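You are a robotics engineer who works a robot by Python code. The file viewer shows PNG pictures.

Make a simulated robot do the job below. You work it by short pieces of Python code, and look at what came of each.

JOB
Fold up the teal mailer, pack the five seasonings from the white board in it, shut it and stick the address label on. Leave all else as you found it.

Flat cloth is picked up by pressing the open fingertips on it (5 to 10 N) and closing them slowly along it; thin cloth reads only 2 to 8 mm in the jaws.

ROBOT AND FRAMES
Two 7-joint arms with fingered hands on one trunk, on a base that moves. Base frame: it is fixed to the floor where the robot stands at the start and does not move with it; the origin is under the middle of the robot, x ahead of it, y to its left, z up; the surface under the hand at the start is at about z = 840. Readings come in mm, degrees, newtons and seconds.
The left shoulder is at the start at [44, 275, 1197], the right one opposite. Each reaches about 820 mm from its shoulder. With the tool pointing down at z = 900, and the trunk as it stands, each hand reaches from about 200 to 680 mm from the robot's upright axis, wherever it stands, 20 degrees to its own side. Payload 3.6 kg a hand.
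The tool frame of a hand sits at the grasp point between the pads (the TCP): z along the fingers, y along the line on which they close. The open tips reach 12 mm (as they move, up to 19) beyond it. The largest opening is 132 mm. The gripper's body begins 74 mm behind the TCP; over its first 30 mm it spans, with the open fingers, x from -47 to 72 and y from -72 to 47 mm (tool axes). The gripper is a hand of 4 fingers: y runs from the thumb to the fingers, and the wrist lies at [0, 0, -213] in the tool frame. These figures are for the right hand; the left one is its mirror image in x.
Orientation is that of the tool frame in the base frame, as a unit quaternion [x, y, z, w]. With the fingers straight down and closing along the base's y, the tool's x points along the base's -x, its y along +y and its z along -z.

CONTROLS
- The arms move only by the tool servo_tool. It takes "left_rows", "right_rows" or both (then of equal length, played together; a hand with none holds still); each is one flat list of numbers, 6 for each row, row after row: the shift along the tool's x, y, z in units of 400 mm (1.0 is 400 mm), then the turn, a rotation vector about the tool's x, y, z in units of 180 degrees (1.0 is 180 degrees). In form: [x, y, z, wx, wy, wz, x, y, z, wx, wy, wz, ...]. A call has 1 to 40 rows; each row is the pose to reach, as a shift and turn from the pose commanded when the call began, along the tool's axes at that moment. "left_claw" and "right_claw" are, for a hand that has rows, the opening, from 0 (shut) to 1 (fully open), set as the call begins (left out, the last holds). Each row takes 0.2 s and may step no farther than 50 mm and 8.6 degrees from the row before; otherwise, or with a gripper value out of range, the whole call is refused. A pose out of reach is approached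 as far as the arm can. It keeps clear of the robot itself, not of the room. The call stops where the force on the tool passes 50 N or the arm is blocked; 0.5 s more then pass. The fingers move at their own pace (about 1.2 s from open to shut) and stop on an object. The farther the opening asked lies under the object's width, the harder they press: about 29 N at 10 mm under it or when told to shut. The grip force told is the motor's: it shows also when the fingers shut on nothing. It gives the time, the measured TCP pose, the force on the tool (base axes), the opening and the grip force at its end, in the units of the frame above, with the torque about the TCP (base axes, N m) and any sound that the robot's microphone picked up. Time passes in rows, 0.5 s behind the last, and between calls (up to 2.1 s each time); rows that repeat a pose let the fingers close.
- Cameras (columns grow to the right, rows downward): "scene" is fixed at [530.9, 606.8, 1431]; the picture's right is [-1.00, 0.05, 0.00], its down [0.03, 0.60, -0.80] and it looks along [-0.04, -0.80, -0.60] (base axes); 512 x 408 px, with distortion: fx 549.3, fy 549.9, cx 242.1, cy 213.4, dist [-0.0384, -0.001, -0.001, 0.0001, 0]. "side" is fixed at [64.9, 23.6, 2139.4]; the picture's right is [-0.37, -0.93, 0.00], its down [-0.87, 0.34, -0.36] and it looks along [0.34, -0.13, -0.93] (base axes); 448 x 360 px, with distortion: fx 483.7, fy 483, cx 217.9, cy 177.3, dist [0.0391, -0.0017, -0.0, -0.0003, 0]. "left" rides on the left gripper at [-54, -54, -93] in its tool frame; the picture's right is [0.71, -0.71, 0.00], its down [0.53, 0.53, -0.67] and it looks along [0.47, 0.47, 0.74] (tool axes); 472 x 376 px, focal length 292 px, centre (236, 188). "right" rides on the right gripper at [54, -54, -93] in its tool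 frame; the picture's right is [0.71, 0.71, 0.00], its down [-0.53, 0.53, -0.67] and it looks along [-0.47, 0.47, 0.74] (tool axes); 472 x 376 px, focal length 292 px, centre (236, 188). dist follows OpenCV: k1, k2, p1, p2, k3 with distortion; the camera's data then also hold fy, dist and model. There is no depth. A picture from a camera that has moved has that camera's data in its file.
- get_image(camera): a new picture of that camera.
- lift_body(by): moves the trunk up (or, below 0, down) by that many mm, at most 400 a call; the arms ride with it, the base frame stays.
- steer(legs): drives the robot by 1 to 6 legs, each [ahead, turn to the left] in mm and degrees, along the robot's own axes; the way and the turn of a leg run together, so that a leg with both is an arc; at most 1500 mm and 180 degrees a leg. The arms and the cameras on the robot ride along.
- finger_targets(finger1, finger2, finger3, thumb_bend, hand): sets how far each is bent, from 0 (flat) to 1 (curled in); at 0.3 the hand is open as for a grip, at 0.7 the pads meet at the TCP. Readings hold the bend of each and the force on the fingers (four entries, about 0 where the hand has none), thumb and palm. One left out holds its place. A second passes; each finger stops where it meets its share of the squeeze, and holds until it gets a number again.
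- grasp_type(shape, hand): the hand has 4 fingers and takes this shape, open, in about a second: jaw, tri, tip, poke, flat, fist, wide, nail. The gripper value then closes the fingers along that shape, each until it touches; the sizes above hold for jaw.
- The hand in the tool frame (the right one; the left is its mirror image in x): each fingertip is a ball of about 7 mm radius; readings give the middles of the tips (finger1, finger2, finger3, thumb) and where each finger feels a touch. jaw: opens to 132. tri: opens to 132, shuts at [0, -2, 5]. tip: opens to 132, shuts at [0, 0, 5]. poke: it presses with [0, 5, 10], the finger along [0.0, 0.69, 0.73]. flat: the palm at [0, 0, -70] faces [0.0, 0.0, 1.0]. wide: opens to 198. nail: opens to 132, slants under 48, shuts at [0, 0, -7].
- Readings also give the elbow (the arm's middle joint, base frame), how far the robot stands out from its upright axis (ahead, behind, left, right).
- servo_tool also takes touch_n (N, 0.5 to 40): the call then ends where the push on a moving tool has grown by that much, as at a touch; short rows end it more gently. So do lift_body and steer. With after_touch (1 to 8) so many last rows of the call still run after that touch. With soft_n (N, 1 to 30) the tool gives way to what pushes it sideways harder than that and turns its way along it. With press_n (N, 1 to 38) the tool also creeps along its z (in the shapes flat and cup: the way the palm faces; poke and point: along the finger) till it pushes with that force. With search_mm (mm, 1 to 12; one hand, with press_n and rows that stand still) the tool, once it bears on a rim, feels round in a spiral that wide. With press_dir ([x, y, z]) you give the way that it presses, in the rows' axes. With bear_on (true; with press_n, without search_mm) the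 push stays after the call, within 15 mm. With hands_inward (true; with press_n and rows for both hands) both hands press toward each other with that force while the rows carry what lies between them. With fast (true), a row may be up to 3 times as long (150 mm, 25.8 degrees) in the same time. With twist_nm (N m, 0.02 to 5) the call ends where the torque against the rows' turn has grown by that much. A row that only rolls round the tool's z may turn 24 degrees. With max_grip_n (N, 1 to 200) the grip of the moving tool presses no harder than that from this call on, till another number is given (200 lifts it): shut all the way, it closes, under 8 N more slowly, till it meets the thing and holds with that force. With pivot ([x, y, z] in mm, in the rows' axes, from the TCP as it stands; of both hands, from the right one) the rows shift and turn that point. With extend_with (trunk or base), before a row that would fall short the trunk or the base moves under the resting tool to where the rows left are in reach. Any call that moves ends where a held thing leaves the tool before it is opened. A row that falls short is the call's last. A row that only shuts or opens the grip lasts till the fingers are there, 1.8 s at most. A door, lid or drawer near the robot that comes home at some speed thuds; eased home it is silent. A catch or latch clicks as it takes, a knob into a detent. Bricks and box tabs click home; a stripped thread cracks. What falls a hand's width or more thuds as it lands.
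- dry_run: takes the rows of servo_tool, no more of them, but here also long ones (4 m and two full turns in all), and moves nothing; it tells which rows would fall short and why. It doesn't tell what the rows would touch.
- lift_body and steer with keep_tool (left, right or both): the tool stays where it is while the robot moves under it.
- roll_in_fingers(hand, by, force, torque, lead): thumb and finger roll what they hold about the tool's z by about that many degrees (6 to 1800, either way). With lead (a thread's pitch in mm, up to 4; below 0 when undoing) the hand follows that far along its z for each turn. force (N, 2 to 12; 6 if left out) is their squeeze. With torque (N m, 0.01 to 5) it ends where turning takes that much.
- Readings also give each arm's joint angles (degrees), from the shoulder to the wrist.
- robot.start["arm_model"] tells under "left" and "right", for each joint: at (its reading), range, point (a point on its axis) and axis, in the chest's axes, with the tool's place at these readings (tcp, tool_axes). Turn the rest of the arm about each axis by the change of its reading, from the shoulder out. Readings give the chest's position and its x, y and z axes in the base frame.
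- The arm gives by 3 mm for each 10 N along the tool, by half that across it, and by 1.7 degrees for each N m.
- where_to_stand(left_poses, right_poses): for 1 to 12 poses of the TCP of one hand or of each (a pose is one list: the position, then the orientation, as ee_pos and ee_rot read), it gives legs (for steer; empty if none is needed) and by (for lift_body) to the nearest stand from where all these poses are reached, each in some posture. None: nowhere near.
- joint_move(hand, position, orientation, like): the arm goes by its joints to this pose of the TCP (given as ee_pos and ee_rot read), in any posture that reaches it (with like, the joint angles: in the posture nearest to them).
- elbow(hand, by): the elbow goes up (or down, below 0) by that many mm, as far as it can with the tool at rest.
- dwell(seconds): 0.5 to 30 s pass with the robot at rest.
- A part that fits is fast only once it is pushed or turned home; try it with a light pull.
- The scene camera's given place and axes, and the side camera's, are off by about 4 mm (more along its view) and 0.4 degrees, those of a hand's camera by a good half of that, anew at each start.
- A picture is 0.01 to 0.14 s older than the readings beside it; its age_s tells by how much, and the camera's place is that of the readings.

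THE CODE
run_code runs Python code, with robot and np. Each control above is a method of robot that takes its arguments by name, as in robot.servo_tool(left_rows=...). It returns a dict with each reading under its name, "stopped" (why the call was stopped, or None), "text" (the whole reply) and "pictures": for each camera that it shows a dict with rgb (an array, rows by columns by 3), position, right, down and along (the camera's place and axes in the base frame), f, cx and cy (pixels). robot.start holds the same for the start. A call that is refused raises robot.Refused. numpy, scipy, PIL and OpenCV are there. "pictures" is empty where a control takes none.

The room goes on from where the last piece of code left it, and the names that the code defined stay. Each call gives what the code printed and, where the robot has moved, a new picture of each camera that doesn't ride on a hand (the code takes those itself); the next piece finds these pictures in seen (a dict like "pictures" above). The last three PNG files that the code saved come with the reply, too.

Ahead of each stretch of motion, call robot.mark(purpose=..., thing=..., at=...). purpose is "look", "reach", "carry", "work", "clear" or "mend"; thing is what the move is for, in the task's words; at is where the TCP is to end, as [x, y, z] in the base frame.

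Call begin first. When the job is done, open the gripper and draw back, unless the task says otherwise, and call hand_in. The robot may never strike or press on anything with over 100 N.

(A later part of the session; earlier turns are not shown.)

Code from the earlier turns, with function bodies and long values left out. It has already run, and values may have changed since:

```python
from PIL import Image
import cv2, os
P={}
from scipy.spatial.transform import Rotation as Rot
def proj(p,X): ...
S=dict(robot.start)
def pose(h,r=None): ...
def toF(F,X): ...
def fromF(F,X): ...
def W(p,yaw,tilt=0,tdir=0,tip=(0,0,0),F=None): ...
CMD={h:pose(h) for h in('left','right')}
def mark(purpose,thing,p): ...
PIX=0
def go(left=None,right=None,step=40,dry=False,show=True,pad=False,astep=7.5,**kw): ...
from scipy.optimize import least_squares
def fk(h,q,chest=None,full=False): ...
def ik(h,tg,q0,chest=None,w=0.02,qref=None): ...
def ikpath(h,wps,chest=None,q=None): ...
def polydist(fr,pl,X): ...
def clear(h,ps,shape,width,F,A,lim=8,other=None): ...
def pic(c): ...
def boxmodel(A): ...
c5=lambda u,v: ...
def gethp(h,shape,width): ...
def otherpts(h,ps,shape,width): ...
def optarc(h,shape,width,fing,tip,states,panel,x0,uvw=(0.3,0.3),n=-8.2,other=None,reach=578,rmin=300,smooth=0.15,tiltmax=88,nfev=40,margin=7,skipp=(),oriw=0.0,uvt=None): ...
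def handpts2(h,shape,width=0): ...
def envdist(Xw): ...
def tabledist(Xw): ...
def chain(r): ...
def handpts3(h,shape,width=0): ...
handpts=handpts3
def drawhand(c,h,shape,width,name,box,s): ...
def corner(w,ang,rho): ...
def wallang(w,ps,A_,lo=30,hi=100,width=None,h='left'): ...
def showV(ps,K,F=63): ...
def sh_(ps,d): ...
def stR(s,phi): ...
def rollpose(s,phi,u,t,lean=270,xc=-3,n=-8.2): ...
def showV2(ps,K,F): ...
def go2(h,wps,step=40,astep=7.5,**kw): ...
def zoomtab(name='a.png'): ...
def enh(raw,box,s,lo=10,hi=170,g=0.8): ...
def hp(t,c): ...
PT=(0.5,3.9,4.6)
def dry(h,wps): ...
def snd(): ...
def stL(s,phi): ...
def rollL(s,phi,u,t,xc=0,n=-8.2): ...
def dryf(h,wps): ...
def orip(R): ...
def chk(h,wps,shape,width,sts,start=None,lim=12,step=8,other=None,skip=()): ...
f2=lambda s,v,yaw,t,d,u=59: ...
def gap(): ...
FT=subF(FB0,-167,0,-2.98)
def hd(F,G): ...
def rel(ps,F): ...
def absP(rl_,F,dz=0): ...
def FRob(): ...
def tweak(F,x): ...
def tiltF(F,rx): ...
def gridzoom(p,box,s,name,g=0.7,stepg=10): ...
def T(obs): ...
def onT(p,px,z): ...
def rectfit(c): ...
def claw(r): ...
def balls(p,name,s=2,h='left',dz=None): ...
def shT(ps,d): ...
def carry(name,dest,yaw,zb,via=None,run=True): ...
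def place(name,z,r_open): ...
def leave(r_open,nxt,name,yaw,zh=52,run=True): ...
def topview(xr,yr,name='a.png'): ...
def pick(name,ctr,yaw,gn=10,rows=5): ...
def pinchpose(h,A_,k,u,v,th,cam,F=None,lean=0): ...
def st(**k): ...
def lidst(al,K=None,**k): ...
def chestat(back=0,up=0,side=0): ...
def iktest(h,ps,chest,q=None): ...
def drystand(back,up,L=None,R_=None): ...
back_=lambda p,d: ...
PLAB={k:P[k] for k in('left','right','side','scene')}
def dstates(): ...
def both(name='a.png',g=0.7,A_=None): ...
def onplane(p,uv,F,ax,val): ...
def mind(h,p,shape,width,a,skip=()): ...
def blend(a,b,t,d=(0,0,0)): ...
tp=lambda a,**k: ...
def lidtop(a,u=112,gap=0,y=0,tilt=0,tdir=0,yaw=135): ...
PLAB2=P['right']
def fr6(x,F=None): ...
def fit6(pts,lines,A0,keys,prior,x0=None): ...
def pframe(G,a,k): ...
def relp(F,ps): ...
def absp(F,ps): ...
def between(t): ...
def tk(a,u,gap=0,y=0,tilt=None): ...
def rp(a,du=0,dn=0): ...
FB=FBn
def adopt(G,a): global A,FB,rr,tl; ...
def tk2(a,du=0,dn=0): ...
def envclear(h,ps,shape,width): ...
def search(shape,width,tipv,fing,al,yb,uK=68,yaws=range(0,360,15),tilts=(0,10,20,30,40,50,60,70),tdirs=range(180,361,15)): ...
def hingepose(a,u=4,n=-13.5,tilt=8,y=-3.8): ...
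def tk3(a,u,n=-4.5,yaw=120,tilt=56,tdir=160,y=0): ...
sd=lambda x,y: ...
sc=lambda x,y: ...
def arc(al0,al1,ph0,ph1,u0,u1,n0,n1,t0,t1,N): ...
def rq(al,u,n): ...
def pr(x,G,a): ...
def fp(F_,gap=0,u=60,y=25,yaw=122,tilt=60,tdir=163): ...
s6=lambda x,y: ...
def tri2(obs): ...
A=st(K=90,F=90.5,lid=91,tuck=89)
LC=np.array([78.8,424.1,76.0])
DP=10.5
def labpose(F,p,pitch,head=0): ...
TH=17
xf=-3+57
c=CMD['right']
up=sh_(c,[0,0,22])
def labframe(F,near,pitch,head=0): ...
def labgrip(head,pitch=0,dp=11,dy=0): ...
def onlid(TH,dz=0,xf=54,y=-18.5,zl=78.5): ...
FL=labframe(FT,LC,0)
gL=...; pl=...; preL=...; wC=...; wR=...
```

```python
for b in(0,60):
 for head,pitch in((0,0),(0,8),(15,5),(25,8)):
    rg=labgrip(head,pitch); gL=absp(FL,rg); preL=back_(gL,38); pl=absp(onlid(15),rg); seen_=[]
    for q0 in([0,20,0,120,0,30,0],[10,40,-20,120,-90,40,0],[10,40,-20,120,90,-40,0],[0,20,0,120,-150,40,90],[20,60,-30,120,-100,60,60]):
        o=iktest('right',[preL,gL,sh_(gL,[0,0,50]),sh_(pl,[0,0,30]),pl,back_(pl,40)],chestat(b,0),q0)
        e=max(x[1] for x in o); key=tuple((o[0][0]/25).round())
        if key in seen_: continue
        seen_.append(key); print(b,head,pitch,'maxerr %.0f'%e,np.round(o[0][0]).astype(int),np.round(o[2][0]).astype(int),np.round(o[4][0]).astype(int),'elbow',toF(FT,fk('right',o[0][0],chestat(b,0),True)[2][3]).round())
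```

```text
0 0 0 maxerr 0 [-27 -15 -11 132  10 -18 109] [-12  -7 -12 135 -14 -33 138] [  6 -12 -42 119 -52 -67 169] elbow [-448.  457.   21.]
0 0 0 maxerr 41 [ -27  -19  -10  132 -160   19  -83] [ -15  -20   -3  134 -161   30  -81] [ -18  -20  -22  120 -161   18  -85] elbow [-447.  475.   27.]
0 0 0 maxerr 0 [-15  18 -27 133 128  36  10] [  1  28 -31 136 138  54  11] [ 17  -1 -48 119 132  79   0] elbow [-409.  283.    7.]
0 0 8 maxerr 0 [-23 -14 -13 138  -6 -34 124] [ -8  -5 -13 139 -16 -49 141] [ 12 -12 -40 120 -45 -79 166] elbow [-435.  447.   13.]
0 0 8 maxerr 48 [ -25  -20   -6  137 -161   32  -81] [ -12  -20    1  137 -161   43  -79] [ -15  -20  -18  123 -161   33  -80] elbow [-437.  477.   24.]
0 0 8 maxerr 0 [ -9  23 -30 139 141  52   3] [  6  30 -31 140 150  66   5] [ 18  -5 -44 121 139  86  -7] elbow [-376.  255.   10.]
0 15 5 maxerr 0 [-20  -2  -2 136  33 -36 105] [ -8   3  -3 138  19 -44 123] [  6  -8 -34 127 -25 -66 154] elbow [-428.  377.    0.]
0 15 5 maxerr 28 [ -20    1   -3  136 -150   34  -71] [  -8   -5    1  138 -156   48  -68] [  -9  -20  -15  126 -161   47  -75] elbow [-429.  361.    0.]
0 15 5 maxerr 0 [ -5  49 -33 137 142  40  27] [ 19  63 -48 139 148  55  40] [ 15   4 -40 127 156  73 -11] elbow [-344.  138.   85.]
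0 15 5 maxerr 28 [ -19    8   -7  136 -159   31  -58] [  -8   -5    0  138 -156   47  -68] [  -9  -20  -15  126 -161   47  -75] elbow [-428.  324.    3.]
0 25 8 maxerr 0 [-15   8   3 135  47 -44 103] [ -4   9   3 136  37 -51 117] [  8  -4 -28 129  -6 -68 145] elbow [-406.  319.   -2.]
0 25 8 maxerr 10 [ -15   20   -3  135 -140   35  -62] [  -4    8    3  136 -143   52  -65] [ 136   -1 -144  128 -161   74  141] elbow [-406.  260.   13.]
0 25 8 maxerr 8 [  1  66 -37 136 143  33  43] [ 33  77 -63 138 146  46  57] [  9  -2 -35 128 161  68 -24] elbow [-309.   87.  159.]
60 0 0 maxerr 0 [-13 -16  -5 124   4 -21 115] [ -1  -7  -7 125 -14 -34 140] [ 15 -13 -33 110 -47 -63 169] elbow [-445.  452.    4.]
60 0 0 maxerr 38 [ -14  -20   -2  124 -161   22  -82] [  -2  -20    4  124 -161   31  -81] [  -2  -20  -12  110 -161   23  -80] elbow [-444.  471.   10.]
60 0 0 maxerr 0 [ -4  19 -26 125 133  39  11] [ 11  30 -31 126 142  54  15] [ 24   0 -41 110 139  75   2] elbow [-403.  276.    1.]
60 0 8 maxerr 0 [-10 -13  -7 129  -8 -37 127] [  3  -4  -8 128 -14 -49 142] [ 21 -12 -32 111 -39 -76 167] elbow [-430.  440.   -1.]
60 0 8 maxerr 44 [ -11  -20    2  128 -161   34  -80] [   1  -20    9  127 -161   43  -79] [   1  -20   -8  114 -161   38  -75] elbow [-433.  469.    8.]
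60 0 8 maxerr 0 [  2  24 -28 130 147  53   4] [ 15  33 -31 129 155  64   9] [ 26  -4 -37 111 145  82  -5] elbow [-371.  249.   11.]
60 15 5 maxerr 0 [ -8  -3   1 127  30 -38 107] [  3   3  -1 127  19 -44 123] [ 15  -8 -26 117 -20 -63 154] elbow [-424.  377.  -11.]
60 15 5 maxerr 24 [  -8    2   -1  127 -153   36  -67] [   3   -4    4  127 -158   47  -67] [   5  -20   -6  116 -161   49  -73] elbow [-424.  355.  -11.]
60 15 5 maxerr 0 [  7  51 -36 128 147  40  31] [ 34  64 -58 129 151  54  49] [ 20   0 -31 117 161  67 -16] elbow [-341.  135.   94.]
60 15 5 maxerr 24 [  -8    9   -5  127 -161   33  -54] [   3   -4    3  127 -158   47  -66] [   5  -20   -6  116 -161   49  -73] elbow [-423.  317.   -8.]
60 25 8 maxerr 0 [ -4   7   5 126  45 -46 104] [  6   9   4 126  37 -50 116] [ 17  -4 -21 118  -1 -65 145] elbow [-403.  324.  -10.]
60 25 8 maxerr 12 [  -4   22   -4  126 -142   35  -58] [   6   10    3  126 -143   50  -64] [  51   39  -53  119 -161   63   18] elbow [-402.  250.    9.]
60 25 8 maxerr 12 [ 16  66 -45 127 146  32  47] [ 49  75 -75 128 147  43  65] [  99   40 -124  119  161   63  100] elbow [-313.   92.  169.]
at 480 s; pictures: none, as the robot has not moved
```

```python
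HEAD,PIT=15,5
rg=labgrip(HEAD,PIT); gL=absp(FL,rg); preL=back_(gL,38); pl=absp(onlid(15),rg)
def jsim(qa,qb,h='right',shape='jaw',width=40,N=12):
    for t in np.linspace(0,1,N+1):
        q=qa+(qb-qa)*t; p,R,pts_=fk(h,q,None,True); names,X,rad=handpts(h,shape,width); Q=toF(FT,X@R.T+p)
        over=Q[:,0]>-10; print('%.2f'%t,'tcp',toF(FT,p).round(),'wrist',toF(FT,pts_[5]).round(),'elbow',toF(FT,pts_[3]).round(),'min z over table',(Q[over,2]-rad[over]).min().round() if over.any() else '-',clear(h,(p,R),shape,width,FB,A,40))
for st_,en in(((40,540,190),(-15,385,120)),):
    ps0=(fromF(FT,np.array(st_,float)),CMD['right'][1]); ps1=(fromF(FT,np.array(en,float)),preL[1])
    qa=ik('right',ps0,S['right_joint angles'])[0]; qb=ik('right',ps1,[-20,-2,-2,136,33,-36,105]); print(qa.round(),qb[0].round(),qb[1:]); qb=qb[0]; jsim(qa,qb)
```

```text
[109.  51. -87. 115. -79.  77. 131.] [-30.  12.  -0. 141.  52. -23.  99.] (np.float64(23.03511754352693), np.float64(6.4244973209000875))
0.00 tcp [ 40. 540. 190.] wrist [  5. 541. 400.] elbow [-54. 262. 450.] min z over table 175.0 
0.08 tcp [-39. 596. 155.] wrist [ -2. 547. 359.] elbow [-35. 261. 394.] min z over table 154.0 
0.17 tcp [-112.  642.  161.] wrist [-12. 548. 324.] elbow [-26. 259. 333.] min z over table 261.0 
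0.25 tcp [-161.  675.  200.] wrist [-23. 544. 295.] elbow [-31. 256. 271.] min z over table 246.0 
0.33 tcp [-178.  690.  255.] wrist [-33. 535. 271.] elbow [-48. 253. 210.] min z over table 223.0 
0.42 tcp [-160.  687.  308.] wrist [-42. 521. 248.] elbow [-78. 250. 153.] min z over table 203.0 
0.50 tcp [-117.  666.  344.] wrist [-51. 501. 227.] elbow [-119.  249.  102.] min z over table 195.0 
0.58 tcp [-61. 629. 353.] wrist [-62. 477. 204.] elbow [-170.  250.   60.] min z over table - 
0.67 tcp [ -8. 581. 331.] wrist [-76. 448. 180.] elbow [-228.  254.   28.] min z over table 243.0 
0.75 tcp [ 30. 527. 286.] wrist [-96. 416. 155.] elbow [-293.  262.    9.] min z over table 189.0 
0.83 tcp [ 44. 473. 224.] wrist [-124.  382.  131.] elbow [-359.  273.    2.] min z over table 147.0 
0.92 tcp [ 32. 423. 159.] wrist [-161.  348.  111.] elbow [-425.  288.    9.] min z over table 109.0 
1.00 tcp [ -4. 380. 101.] wrist [-207.  317.   97.] elbow [-488.  307.   29.] min z over table 68.0
at 480 s; pictures: none, as the robot has not moved
```

```python
c=CMD['right']; up=sh_(c,[0,0,22])
def plans(head,TH,pitch=0):
    rg=labgrip(head,pitch); gL=absp(FL,rg); preL=back_(gL,38); pl=absp(onlid(TH),rg)
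    m1=W([95,560,170],150,30,255,F=FT); m2=W([85,450,175],215,58,258,F=FT); m3=W([58,385,118],260,82,245,F=FT)
    wR=[up,m1,m2,m3,preL,gL]
    wC=[sh_(gL,[0,0,20]),blend(gL,pl,0.25,(0,0,45)),blend(gL,pl,0.7,(0,0,36)),sh_(pl,[0,0,20]),pl,back_(pl,40)]
    return wR,wC,pl
print(np.round(orip(plans(45,21)[0][-1][1])))
for head,TH in((30,18),(40,20),(50,22)):
    wR,wC,pl=plans(head,TH); print(head,clear('right',pl,'jaw',16,FB,A,12))
    for b in(0,50,90): print('   ',b,drystand(b,0,R_=wR+wC)[:150])
```

```text
[272.  90. 226.]
30 F/f2a:5 F/f2b:7 lid/f2a:7 tuck/f2a:7 lid/f2b:8 tuck/f2b:8 lid/f2c:11
    0 every row is in reach
    50 every row is in reach
    90 every row is in reach
40 lid/f2a:9 F/f2a:10 lid/f2b:10 tuck/f2a:10
    0 every row is in reach
    50 every row is in reach
    90 every row is in reach
50 lid/f2a:10 lid/f2b:11
    0 every row is in reach
    50 every row is in reach
    90 every row is in reach
at 480 s; pictures: scene, side
```

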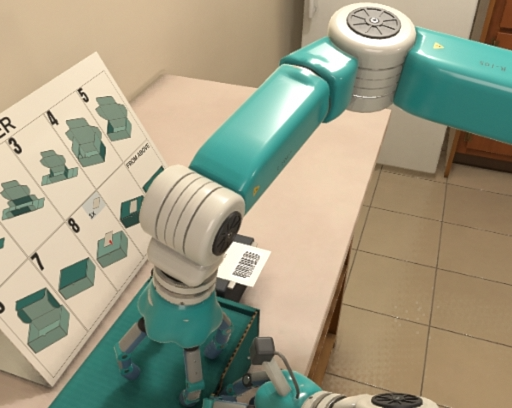

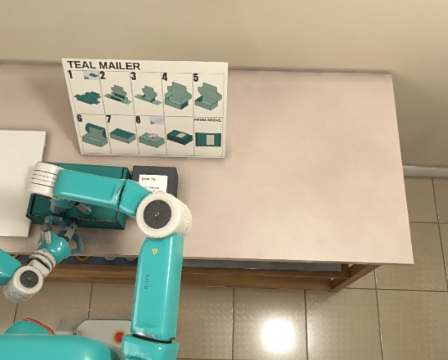

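```python
cl=CMD['left']; cr=CMD['right']
mark('clear','mailer',sh_(cr,[0,0,30])[0])
go(left=[sh_(cl,[-8,0,0]),sh_(cl,[-20,2,3]),sh_(cl,[-32,8,14]),sh_(cl,[-38,16,30])],right=[cr,sh_(cr,[0,0,4]),sh_(cr,[0,0,14]),sh_(cr,[0,-3,32])]); snd()
pic('side');pic('scene'); pic('right'); pic('left')
enh(P['left'],(0,0,472,376),2,0,200,0.6).save('c.png'); enh(P['scene'],(30,200,330,408),4,0,255,0.7).save('b.png'); enh(P['side'],(0,150,160,260),8,0,255,0.7).save('a.png')
```

```text
t 481.6 stopped None
left tcpB [-119.2   20.7   93.4] F_B [ 0.5 -0.3  0.3] w 0.0 ff [0.0, 0.1, 0.0, 0.0, 0.0, 0.0] err [-1.8  2.1  0.9] roterr [-0.   0.5  0.4]
   tips [[-131.6, 39.7, 118.3], [-144.7, 41.5, 95.3], [-152.0, 15.7, 96.2], [-115.0, 18.9, 90.9]] q [94.7, 21.2, -102.1, 130.2, -160.4, 94.3, 80.7]
right tcpB [-19.7  -5.5 118.8] F_B [-0.1  0.3  0.5] w 76.7 ff [0.2, 0.1, 0.0, 0.0, 0.1, 0.0] err [-0.  -1.3 -3.7] roterr [ 0.1 -0.3 -0.2]
   tips [[-51.2, -38.5, 108.3], [-51.2, 26.9, 108.7], [11.4, 26.6, 119.4], [11.8, -36.9, 119.6]] q [98.3, 31.6, -84.7, 89.7, -89.3, 78.4, 125.2]
['time: 481.6', 'stops so far: 1, the hardest at 54 N']
at 482 s; pictures: scene, side, c.png, b.png, a.png
```

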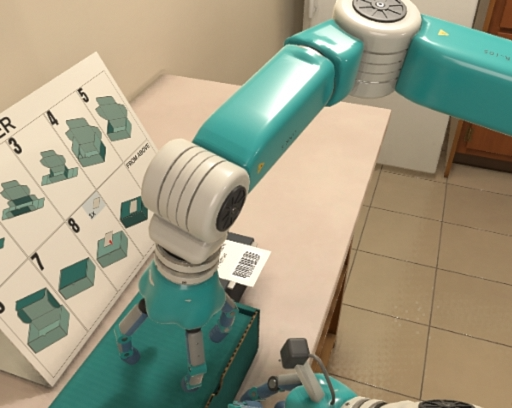

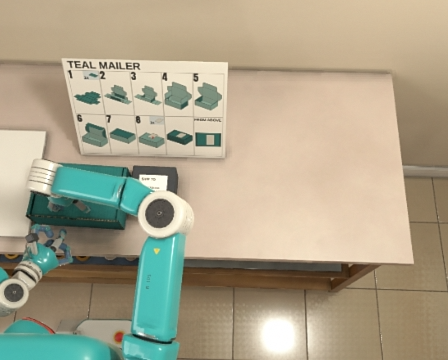

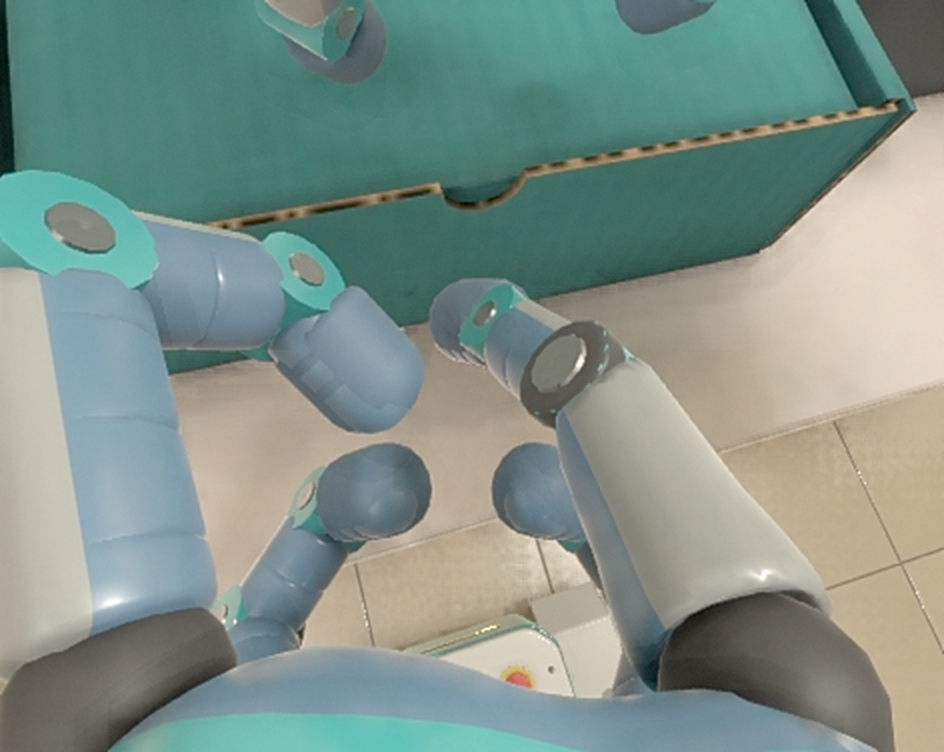

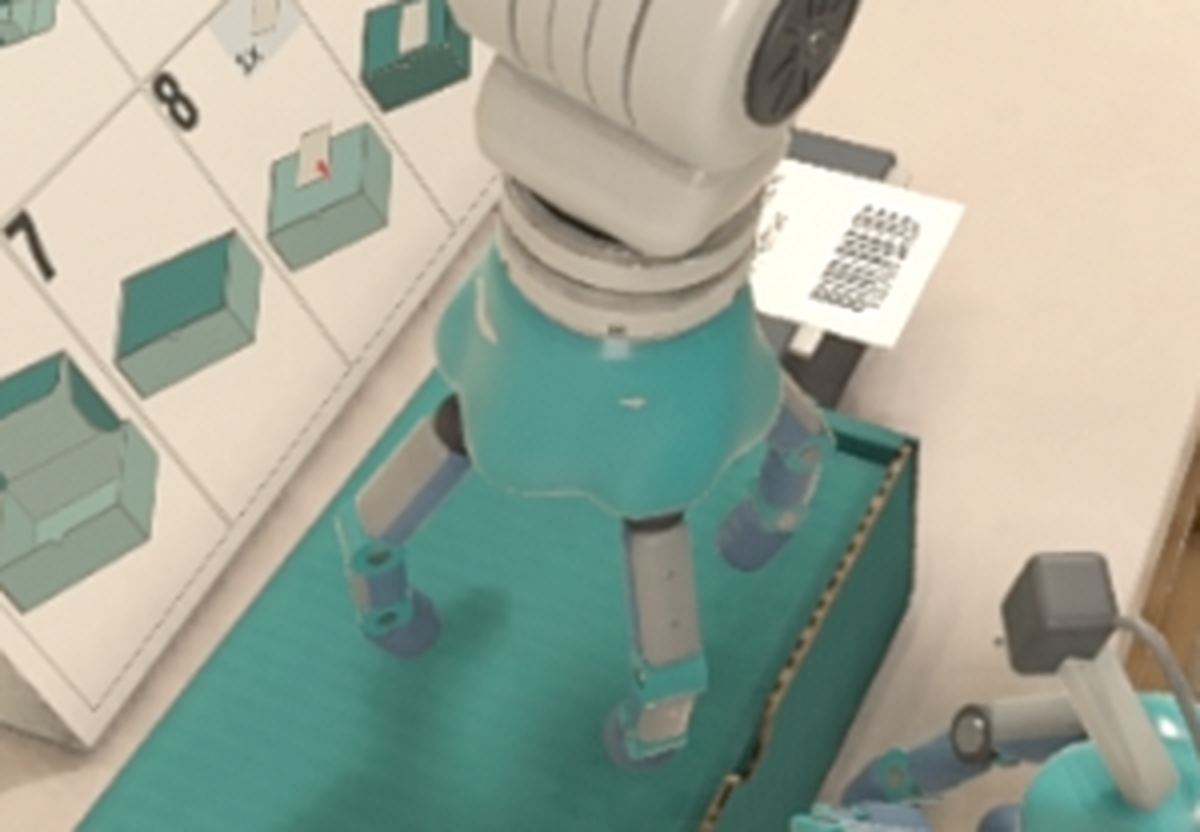

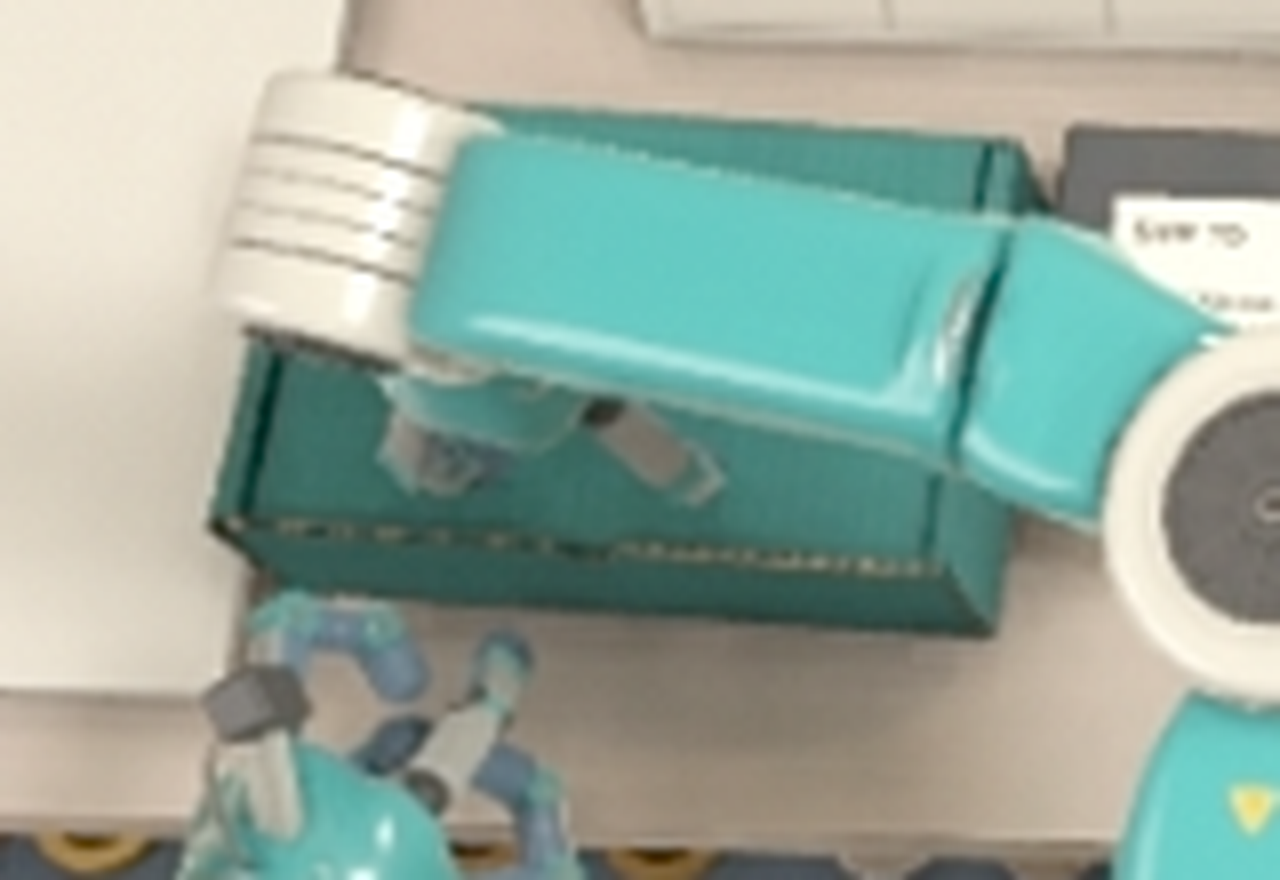

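```python
A=st(K=89.5,F=90.5,lid=92.5,tuck=89)
HEAD,TH=35,19
wR,wC,pl=plans(HEAD,TH); rg=labgrip(HEAD,0); gL=wR[-1]; preL=wR[-2]
def labdist(Xw,F):
    Q=toF(F,Xw); return np.linalg.norm(np.maximum(np.maximum(np.array([0,-38.5,0])-Q,Q-np.array([114,38.5,0])),0),axis=1)
names,X,rad=handpts('left','poke',0); names=np.array(names); n2,X2,r2=handpts('right','jaw',16); X2w=X2@pl[1].T+pl[0]; M=boxmodel(A); out=[]
shl=fk('left',S['left_joint angles'],None,True)[2][1]
for yaw in range(60,271,15):
  for tilt in(15,25,35,45):
    for tdir in range(60,181,15):
        ps=W([47,-12,88],yaw,tilt,tdir,tip=PT); Xw=X@ps[1].T+ps[0]; XF=toF(FB,Xw); own=np.array([n in('thT','thc') for n in names])
        d=np.minimum(np.min([polydist(*M[k],XF) for k in('lid','rL','K')],0),labdist(Xw,onlid(TH)))-rad
        dh=((np.linalg.norm(Xw[:,None]-X2w[None],axis=2)-r2[None]).min(1)-rad).min(); fa=np.degrees(np.arccos(-(ps[1]@np.array([0,.69,.73]))[2]))
        reach=np.linalg.norm(ps[0]-213*ps[1][:,2]-shl)
        if d[~own].min()>10 and d[names=='thc'].min()>3 and dh>18 and reach<560: out.append((round(np.degrees(Rot.from_matrix(ps[1]@CMD['left'][1].T).magnitude())),yaw,tilt,tdir,round(d[~own].min()),round(dh),round(fa),round(reach)))
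for o in sorted(out)[:20]: print(o)
wR=wR[1:]; chk('right',wR,'jaw',40,A,lim=25,other=(CMD['left'],'poke',0)); print([envclear('right',w_,'jaw',32) for w_ in wR])
```

```text
code296:13: RuntimeWarning: invalid value encountered in arccos
  dh=((np.linalg.norm(Xw[:,None]-X2w[None],axis=2)-r2[None]).min(1)-rad).min(); fa=np.degrees(np.arccos(-(ps[1]@np.array([0,.69,.73]))[2]))
0 [-42. -61. 170.] 
1 [ -49. -171.  175.] 
2 [ -74. -237.  118.] table/f2T:-2 table/f2c:-1 table/f2b:2 table/f2a:20
3 [ -78. -223.   76.] table/f2T:-13 table/f2c:-8 table/f2b:-2 table/f1T:-1 table/f1c:4 table/f3T:9 table/f1b:9 table/f2a:22
4 [ -47. -200.   76.] table/f2T:-11 table/f3T:-6 table/f2c:-5 table/f3c:-3 table/f1T:-2 table/thT:-2 table/f2b:-1 table/f1c:1 table/f1b:5
[{'disp': (93, 'f1T'), 'label': (103, 'f1b'), 'stand': (199, 'thT')}, {'disp': (76, 'f1T'), 'label': (75, 'f2T'), 'stand': (193, 'cam')}, {'disp': (38, 'f2T'), 'label': (16, 'f2T'), 'stand': (211, 'f1T')}, {'disp': (30, 'f2T'), 'label': (10, 'f2T'), 'stand': (192, 'f2T')}, {'disp': (-1, 'f2T'), 'label': (6, 'f2T'), 'stand': (165, 'f2T')}]
at 482 s; pictures: none, as the robot has not moved
```

```python
Sc0=PLAB['scene']
print('bar front-left top',tri2([(Sc0,(150+667/8,210+620/8),1),(PLAB2,(100+648/5,603/5),1)]))
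print('bar rear-left top',tri2([(Sc0,(150+622/8,210+608/8),1),(PLAB2,(100+620/5,590/5),1)]))
print('body front-left top',tri2([(Sc0,(150+603/8,210+640/8),1),(PLAB2,(100+610/5,615/5),1)]))
for nm,uv in(('front bottom',(150+770/8,210+615/8)),('front bottom',(150+720/8,210+712/8))): print(nm,onplane(Sc0,uv,FT,2,0).round(1))
out=[]
for yaw in range(0,360,15):
  for tilt in(0,12,25,35,45):
    for tdir in (range(30,211,15) if tilt else [0]):
        ps=W([47,-12,88],yaw,tilt,tdir,tip=PT); Xw=X@ps[1].T+ps[0]; XF=toF(FB,Xw); own=np.array([n in('thT','thc') for n in names])
        d=np.minimum(np.min([polydist(*M[k],XF) for k in('lid','rL','K')],0),labdist(Xw,onlid(TH)))-rad
        if d[~own].min()<4: continue
        dh=((np.linalg.norm(Xw[:,None]-X2w[None],axis=2)-r2[None]).min(1)-rad).min(); fa=np.degrees(np.arccos(min(1,-(ps[1]@np.array([0,.69,.73]))[2])))
        reach=np.linalg.norm(ps[0]-213*ps[1][:,2]-shl)
        if dh>10 and reach<580: out.append((round(np.degrees(Rot.from_matrix(ps[1]@CMD['left'][1].T).magnitude())),yaw,tilt,tdir,round(d[~own].min()),round(d[names=='thc'].min()),round(dh),round(fa),round(reach)))
for o in sorted(out)[:30]: print(o)
```

```text
bar front-left top (array([102.8, 473.8,  77.3]), array([-0.2, -0.3,  0.3,  0.1]))
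bar rear-left top (array([110.1, 473.9,  76.7]), array([ 0.3,  0.4, -0.4, -0.1]))
body front-left top (array([112.1, 479.7,  75.7]), array([-0.6, -0.8,  0.9,  0.2]))
front bottom [113.4 393.7   0. ]
front bottom [113.4 420.6   0. ]
(48, 120, 12, 150, 11, 9, 15, 33, 561)
(48, 120, 12, 165, 9, 9, 15, 35, 562)
(49, 120, 12, 180, 8, 9, 16, 38, 567)
(50, 90, 35, 105, 5, 10, 20, 11, 525)
(50, 105, 25, 105, 8, 10, 16, 18, 544)
(50, 120, 12, 135, 12, 10, 17, 32, 562)
(50, 120, 12, 195, 7, 9, 17, 41, 575)
(50, 135, 12, 150, 10, 10, 28, 32, 561)
(50, 135, 12, 165, 10, 10, 28, 33, 563)
(50, 135, 12, 180, 11, 10, 29, 35, 568)
(51, 120, 25, 105, 5, 11, 20, 19, 545)
(51, 135, 12, 195, 10, 9, 30, 38, 575)
(52, 120, 12, 120, 12, 10, 19, 31, 567)
(52, 135, 12, 135, 10, 10, 29, 31, 562)
(53, 90, 25, 105, 8, 10, 19, 19, 543)
(53, 105, 12, 120, 11, 9, 11, 32, 566)
(54, 120, 12, 105, 13, 10, 22, 32, 574)
(54, 135, 12, 120, 10, 10, 31, 32, 567)
(55, 105, 12, 105, 14, 9, 15, 31, 574)
(55, 150, 12, 165, 8, 11, 33, 32, 563)
(55, 150, 12, 180, 8, 10, 31, 33, 568)
(55, 150, 12, 195, 9, 10, 30, 35, 575)
(56, 105, 25, 90, 9, 11, 23, 19, 565)
(56, 105, 35, 90, 4, 11, 27, 11, 555)
(56, 150, 12, 150, 8, 11, 35, 31, 561)
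(57, 90, 12, 135, 7, 8, 12, 35, 561)
(57, 120, 25, 90, 7, 11, 27, 24, 566)
(57, 135, 12, 105, 11, 10, 34, 33, 575)
(58, 90, 12, 120, 9, 8, 15, 33, 566)
(58, 90, 35, 90, 5, 11, 28, 6, 554)
at 482 s; pictures: none, as the robot has not moved
```

```python
LC=np.array([78.8,424.1,76.3]); FL=labframe(FT,LC,0); rg=labgrip(HEAD,0,dp=10.5); gL=absp(FL,rg); preL=back_(gL,38)
wR[-3]=W([50,382,112],260,82,240,F=FT); wR[-2]=preL; wR[-1]=gL
d=dryf('right',wR); print(d)
if 'every' in d:
    mark('reach','address label',gL[0]); go2('right',wR[:-1],step=45,right_claw=claw(20)); print(toF(FT,np.array(S['right_elbow'])),toF(FT,pose('right')[0]),toF(FT,preL[0]))
    pic('right'); pic('scene'); pic('side')
    def drawlab(p,F,name,box=None,s=2,g=0.9):
        a=(255*(np.asarray(p['rgb'])/255.)**g).astype(np.uint8); box=box or (0,0,a.shape[1],a.shape[0]); im=Image.fromarray(a).crop(box); im=np.ascontiguousarray(np.array(im.resize((im.width*s,im.height*s),Image.BICUBIC)))
        C=np.array([(0,-38.5,0),(114,-38.5,0),(114,38.5,0),(0,38.5,0),(0,-38.5,0)],float)
        for i in range(4):
            for q in (proj(p,fromF(F,np.linspace(C[i],C[i+1],25)))+0.5*PIX-box[:2])*s: cv2.circle(im,(int(q[0]),int(q[1])),1,(255,30,30),-1)
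        Image.fromarray(im).save(name)
    drawlab(P['right'],FL,'a.png'); drawlab(P['scene'],FL,'b.png',(150,170,400,330),5)
```

```text
every row is in reach
t 488.1 stopped None
right tcpB [ -78.6 -222.6   73.8] F_B [ 0.1  0.4 -0.5] w 24.6 ff [0.0, 0.1, 0.0, 0.1, 0.0, 0.1] err [-0.2  0.1 -2.5] roterr [-0.1 -0.3 -0.1]
   tips [[-65.9, -230.5, 87.6], [-66.7, -230.0, 60.9], [-82.5, -208.3, 58.9], [-81.9, -207.6, 87.8]] q [-12.4, 48.3, -15.7, 125.3, -78.0, 2.4, -107.3]
[-372.9  134.1   93.2] [ 53.9 399.5  73.8] [ 54.1 399.4  76.3]
at 488 s; pictures: scene, side, a.png, b.png
```

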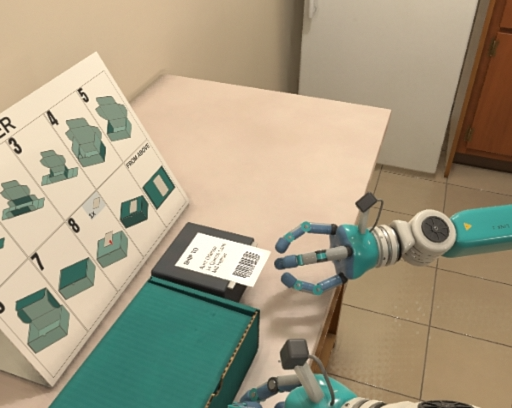

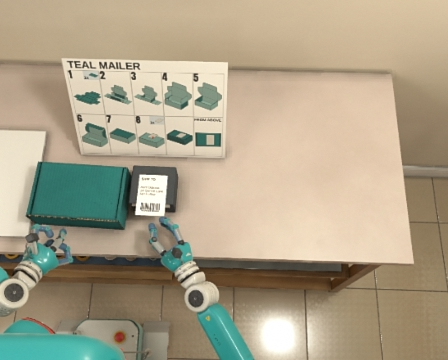

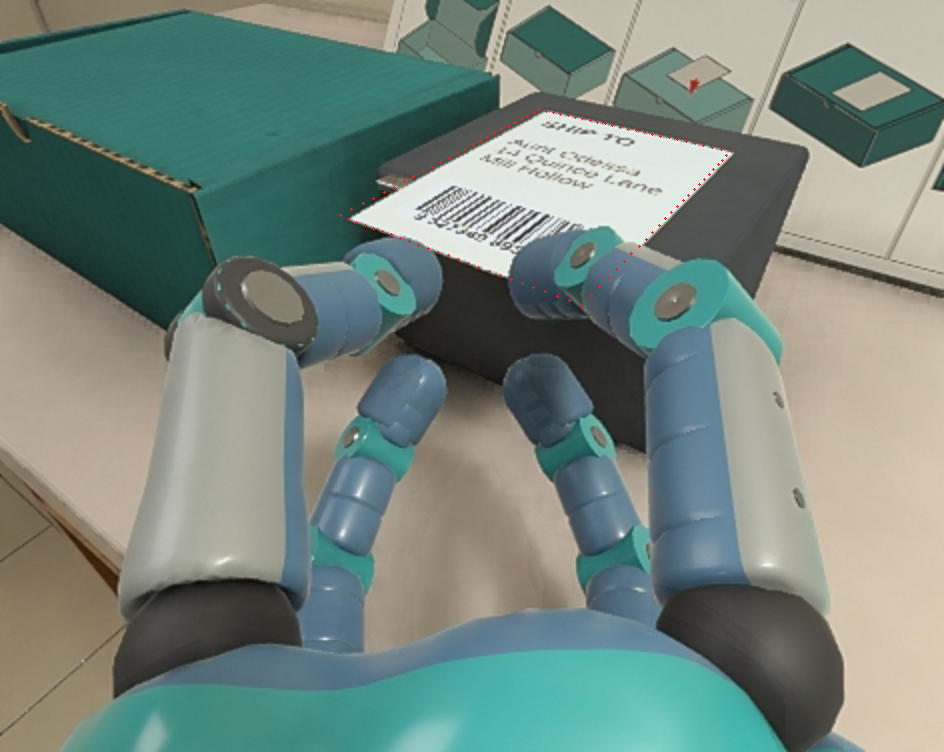

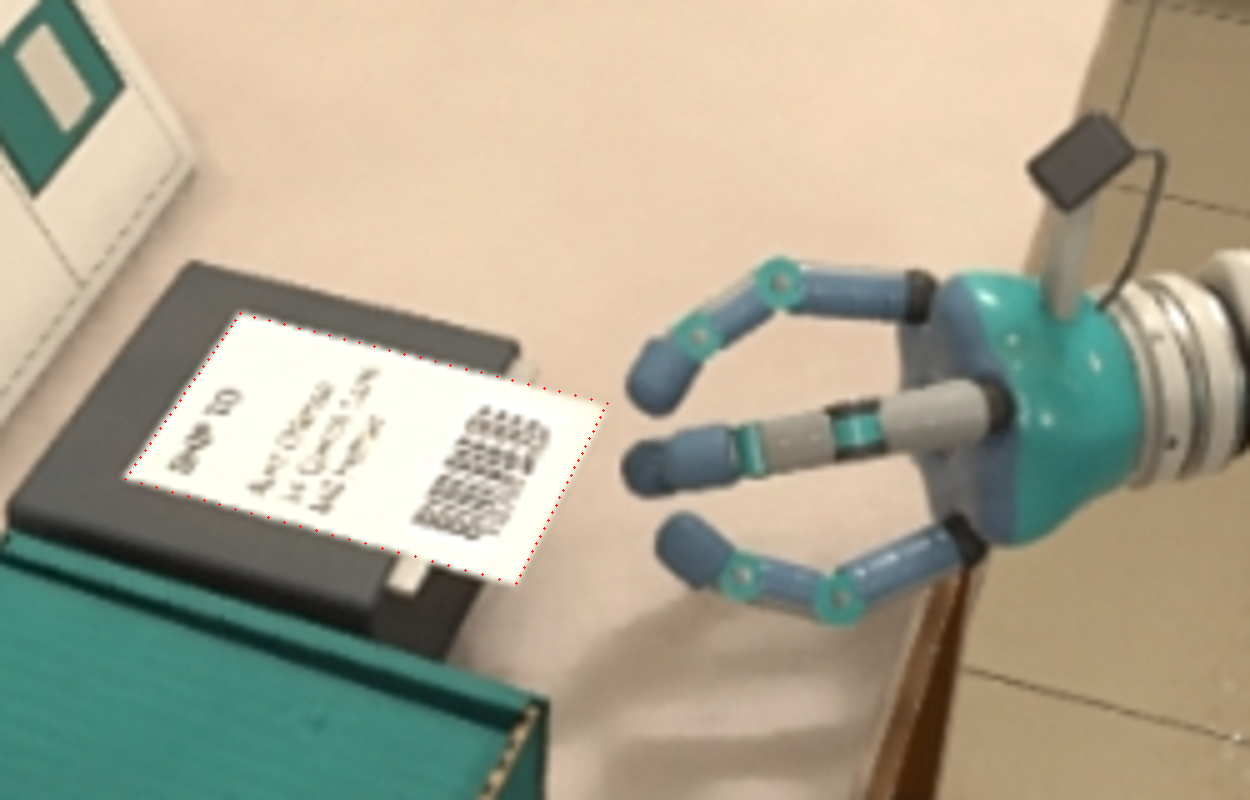

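```python
Rp=P['right']
def labfit(p,pts,lines,F0,fixflat=False,size=(114,77)):
    def res(x):
        F=fr6(x,F0); f=lambda u,v:proj(p,fromF(F,np.array([u*size[0],v*size[1]/2,0]))); out=[]
        for uv,px in pts: out+=list(f(*uv)-np.array(px))
        for a,b,px in lines:
            a1,a2=f(*a),f(*b); t=(a2-a1)/np.linalg.norm(a2-a1); out.append((np.array(px)-a1)@np.array([t[1],-t[0]]))
        return np.r_[out,x[3:5]*(3 if fixflat else 0.02),x[:3]*0.01]
    s=least_squares(res,np.zeros(6)); print(s.x.round(1),s.fun[:-5].round(1)); return fr6(s.x,F0)
enh(Rp,(160,40,380,160),5,0,255,1.0).save('a.png')
F1=labfit(Rp,[((0,1),(174.5,109.5)),((1,1),(272,55.5)),((1,-1),(367,76.5))],[((0,1),(0,-1),(250,137.5)),((1,-1),(0,-1),(322,121.5))],FL,True)
print('label near edge in FT',toF(FT,F1[0]).round(1),'relative to read tool pose z',(F1[0]-pose('right')[0])[2].round(1))
```

```text
[ 3.   0.4 -2.  -0.1 -0.2 -0.4] [-0.3 -0.6  0.1  0.4 -0.4  0.2 -0.3 -0.6]
label near edge in FT [ 81.8 424.5  74.3] relative to read tool pose z 0.5
at 488 s; pictures: a.png
```

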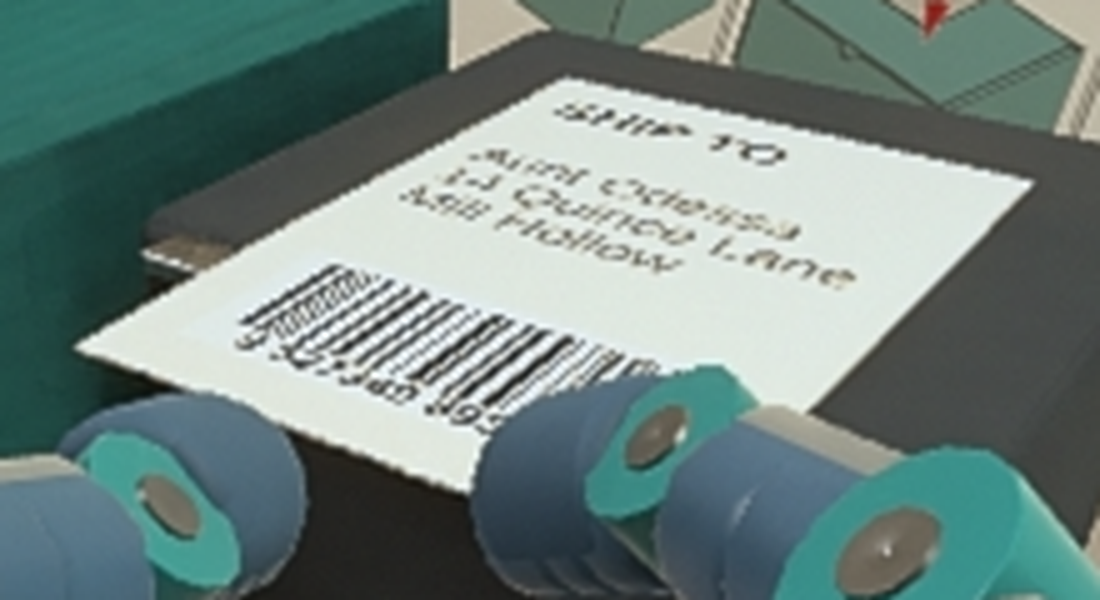

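```python
gL2=shT(gL,[1.2,0,0.8]); mark('reach','address label',gL2[0]); go(right=[gL2],step=13)
pic('right'); enh(P['right'],(0,0,472,376),2,0,255,1.0).save('b.png')
if max(S['right_finger forces'])<0.8:
    go(right=[gL2]*2,right_claw=0.0,max_grip_n=12); print(S['right_gripper_force'])
pic('right'); pic('scene'); drawlab(P['right'],FL,'a.png'); drawlab(P['scene'],FL,'c.png',(150,170,400,330),5)
```

```text
t 489.2 stopped None
right tcpB [ -47.8 -202.1   73.1] F_B [-0.8  0.2  0.3] w 24.6 ff [0.0, 0.0, 0.1, 0.0, 0.1, 0.1] err [-1.1 -2.1 -4. ] roterr [-0.1 -0.3 -0.1]
   tips [[-35.0, -210.1, 86.9], [-35.9, -209.5, 60.2], [-51.7, -187.8, 58.2], [-51.0, -187.2, 87.1]] q [0.4, 55.6, -29.4, 122.1, -68.0, -9.4, -112.0]
t 491.0 stopped None
right tcpB [ -47.4 -201.4   74.3] F_B [1.4 0.9 2. ] w 1.3 ff [11.9, 0.1, 0.0, 0.0, 10.6, 0.0] err [-0.7 -1.3 -2.8] roterr [-0.1 -0.3 -0.1]
   tips [[-40.4, -202.2, 78.9], [-40.7, -202.6, 69.5], [-45.8, -195.0, 70.5], [-47.3, -194.3, 79.0]] q [0.5, 55.7, -29.5, 122.1, -67.9, -9.5, -112.0]
  >> right_touch: [[4.2, 0.4, 4.8], -, -, [-1.4, -4.4, 4.7]]
12.3
at 491 s; pictures: scene, side, b.png, a.png, c.png
```

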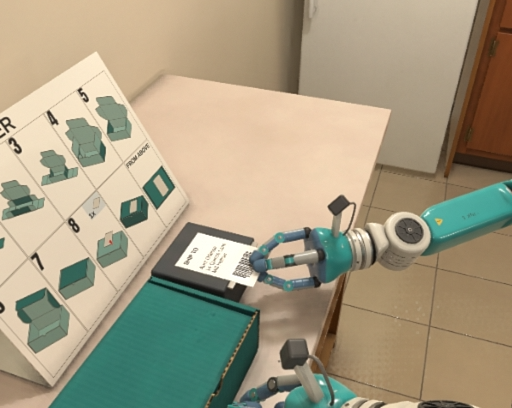

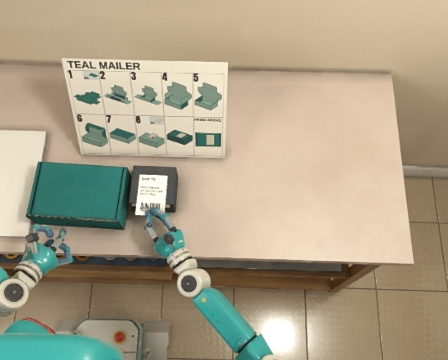

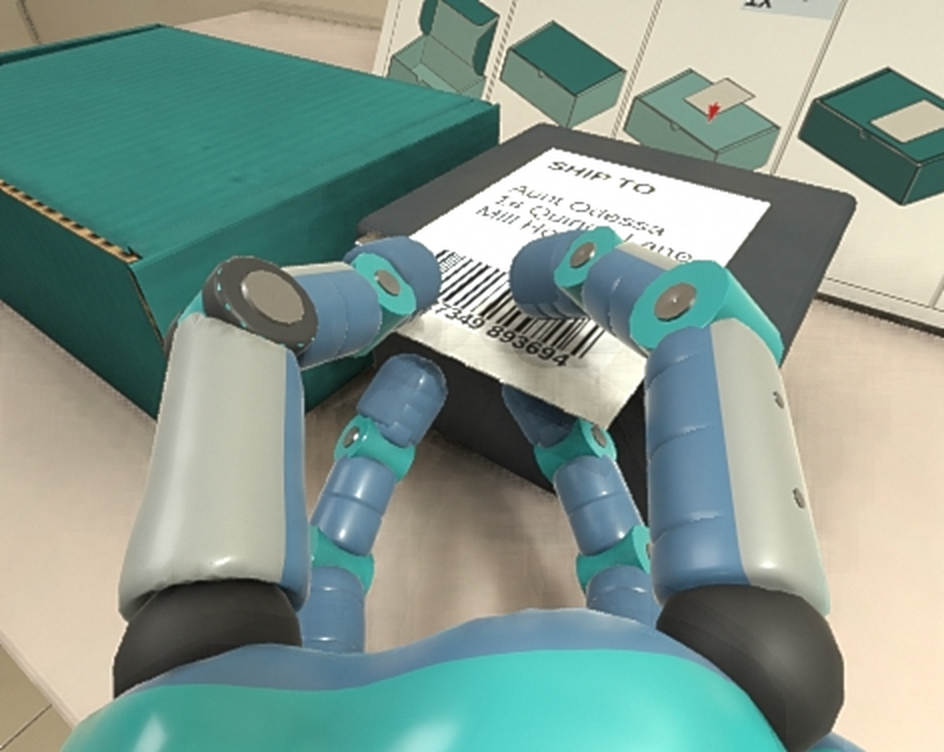

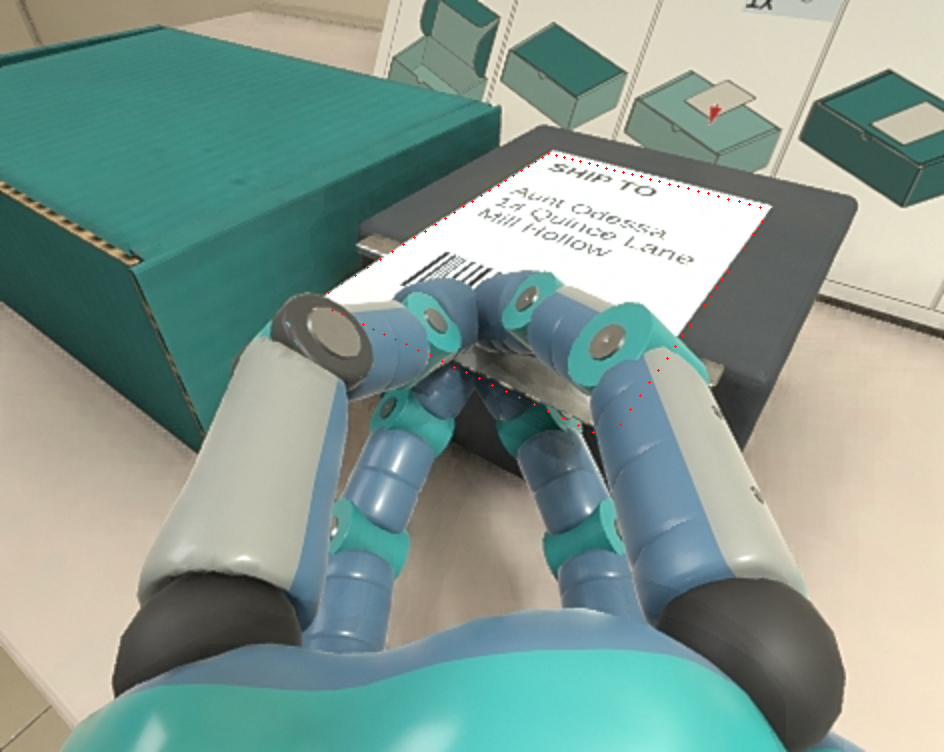

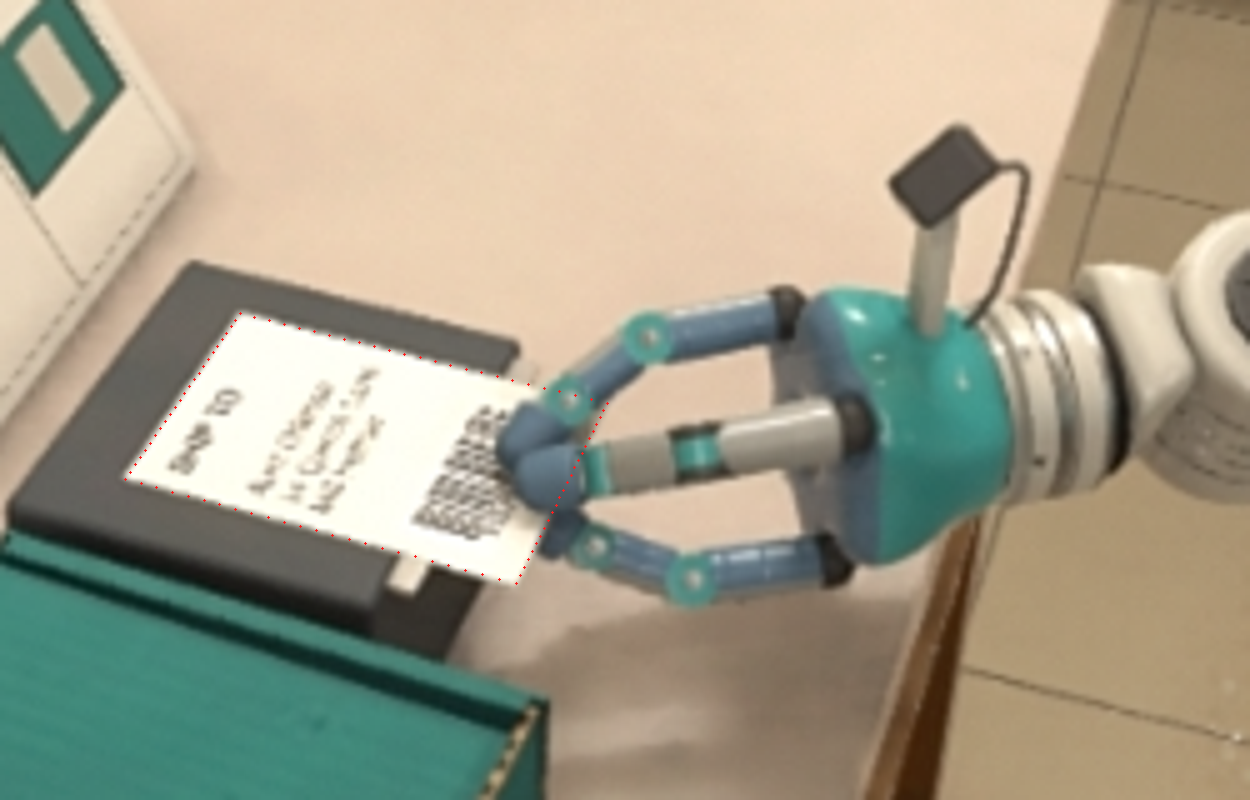

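```python
import inspect
pic('right'); pic('scene'); pic('side')
enh(P['right'],(0,0,472,376),2,0,255,1.0).save('r.png')
```

```text
at 491 s; pictures: r.png
```

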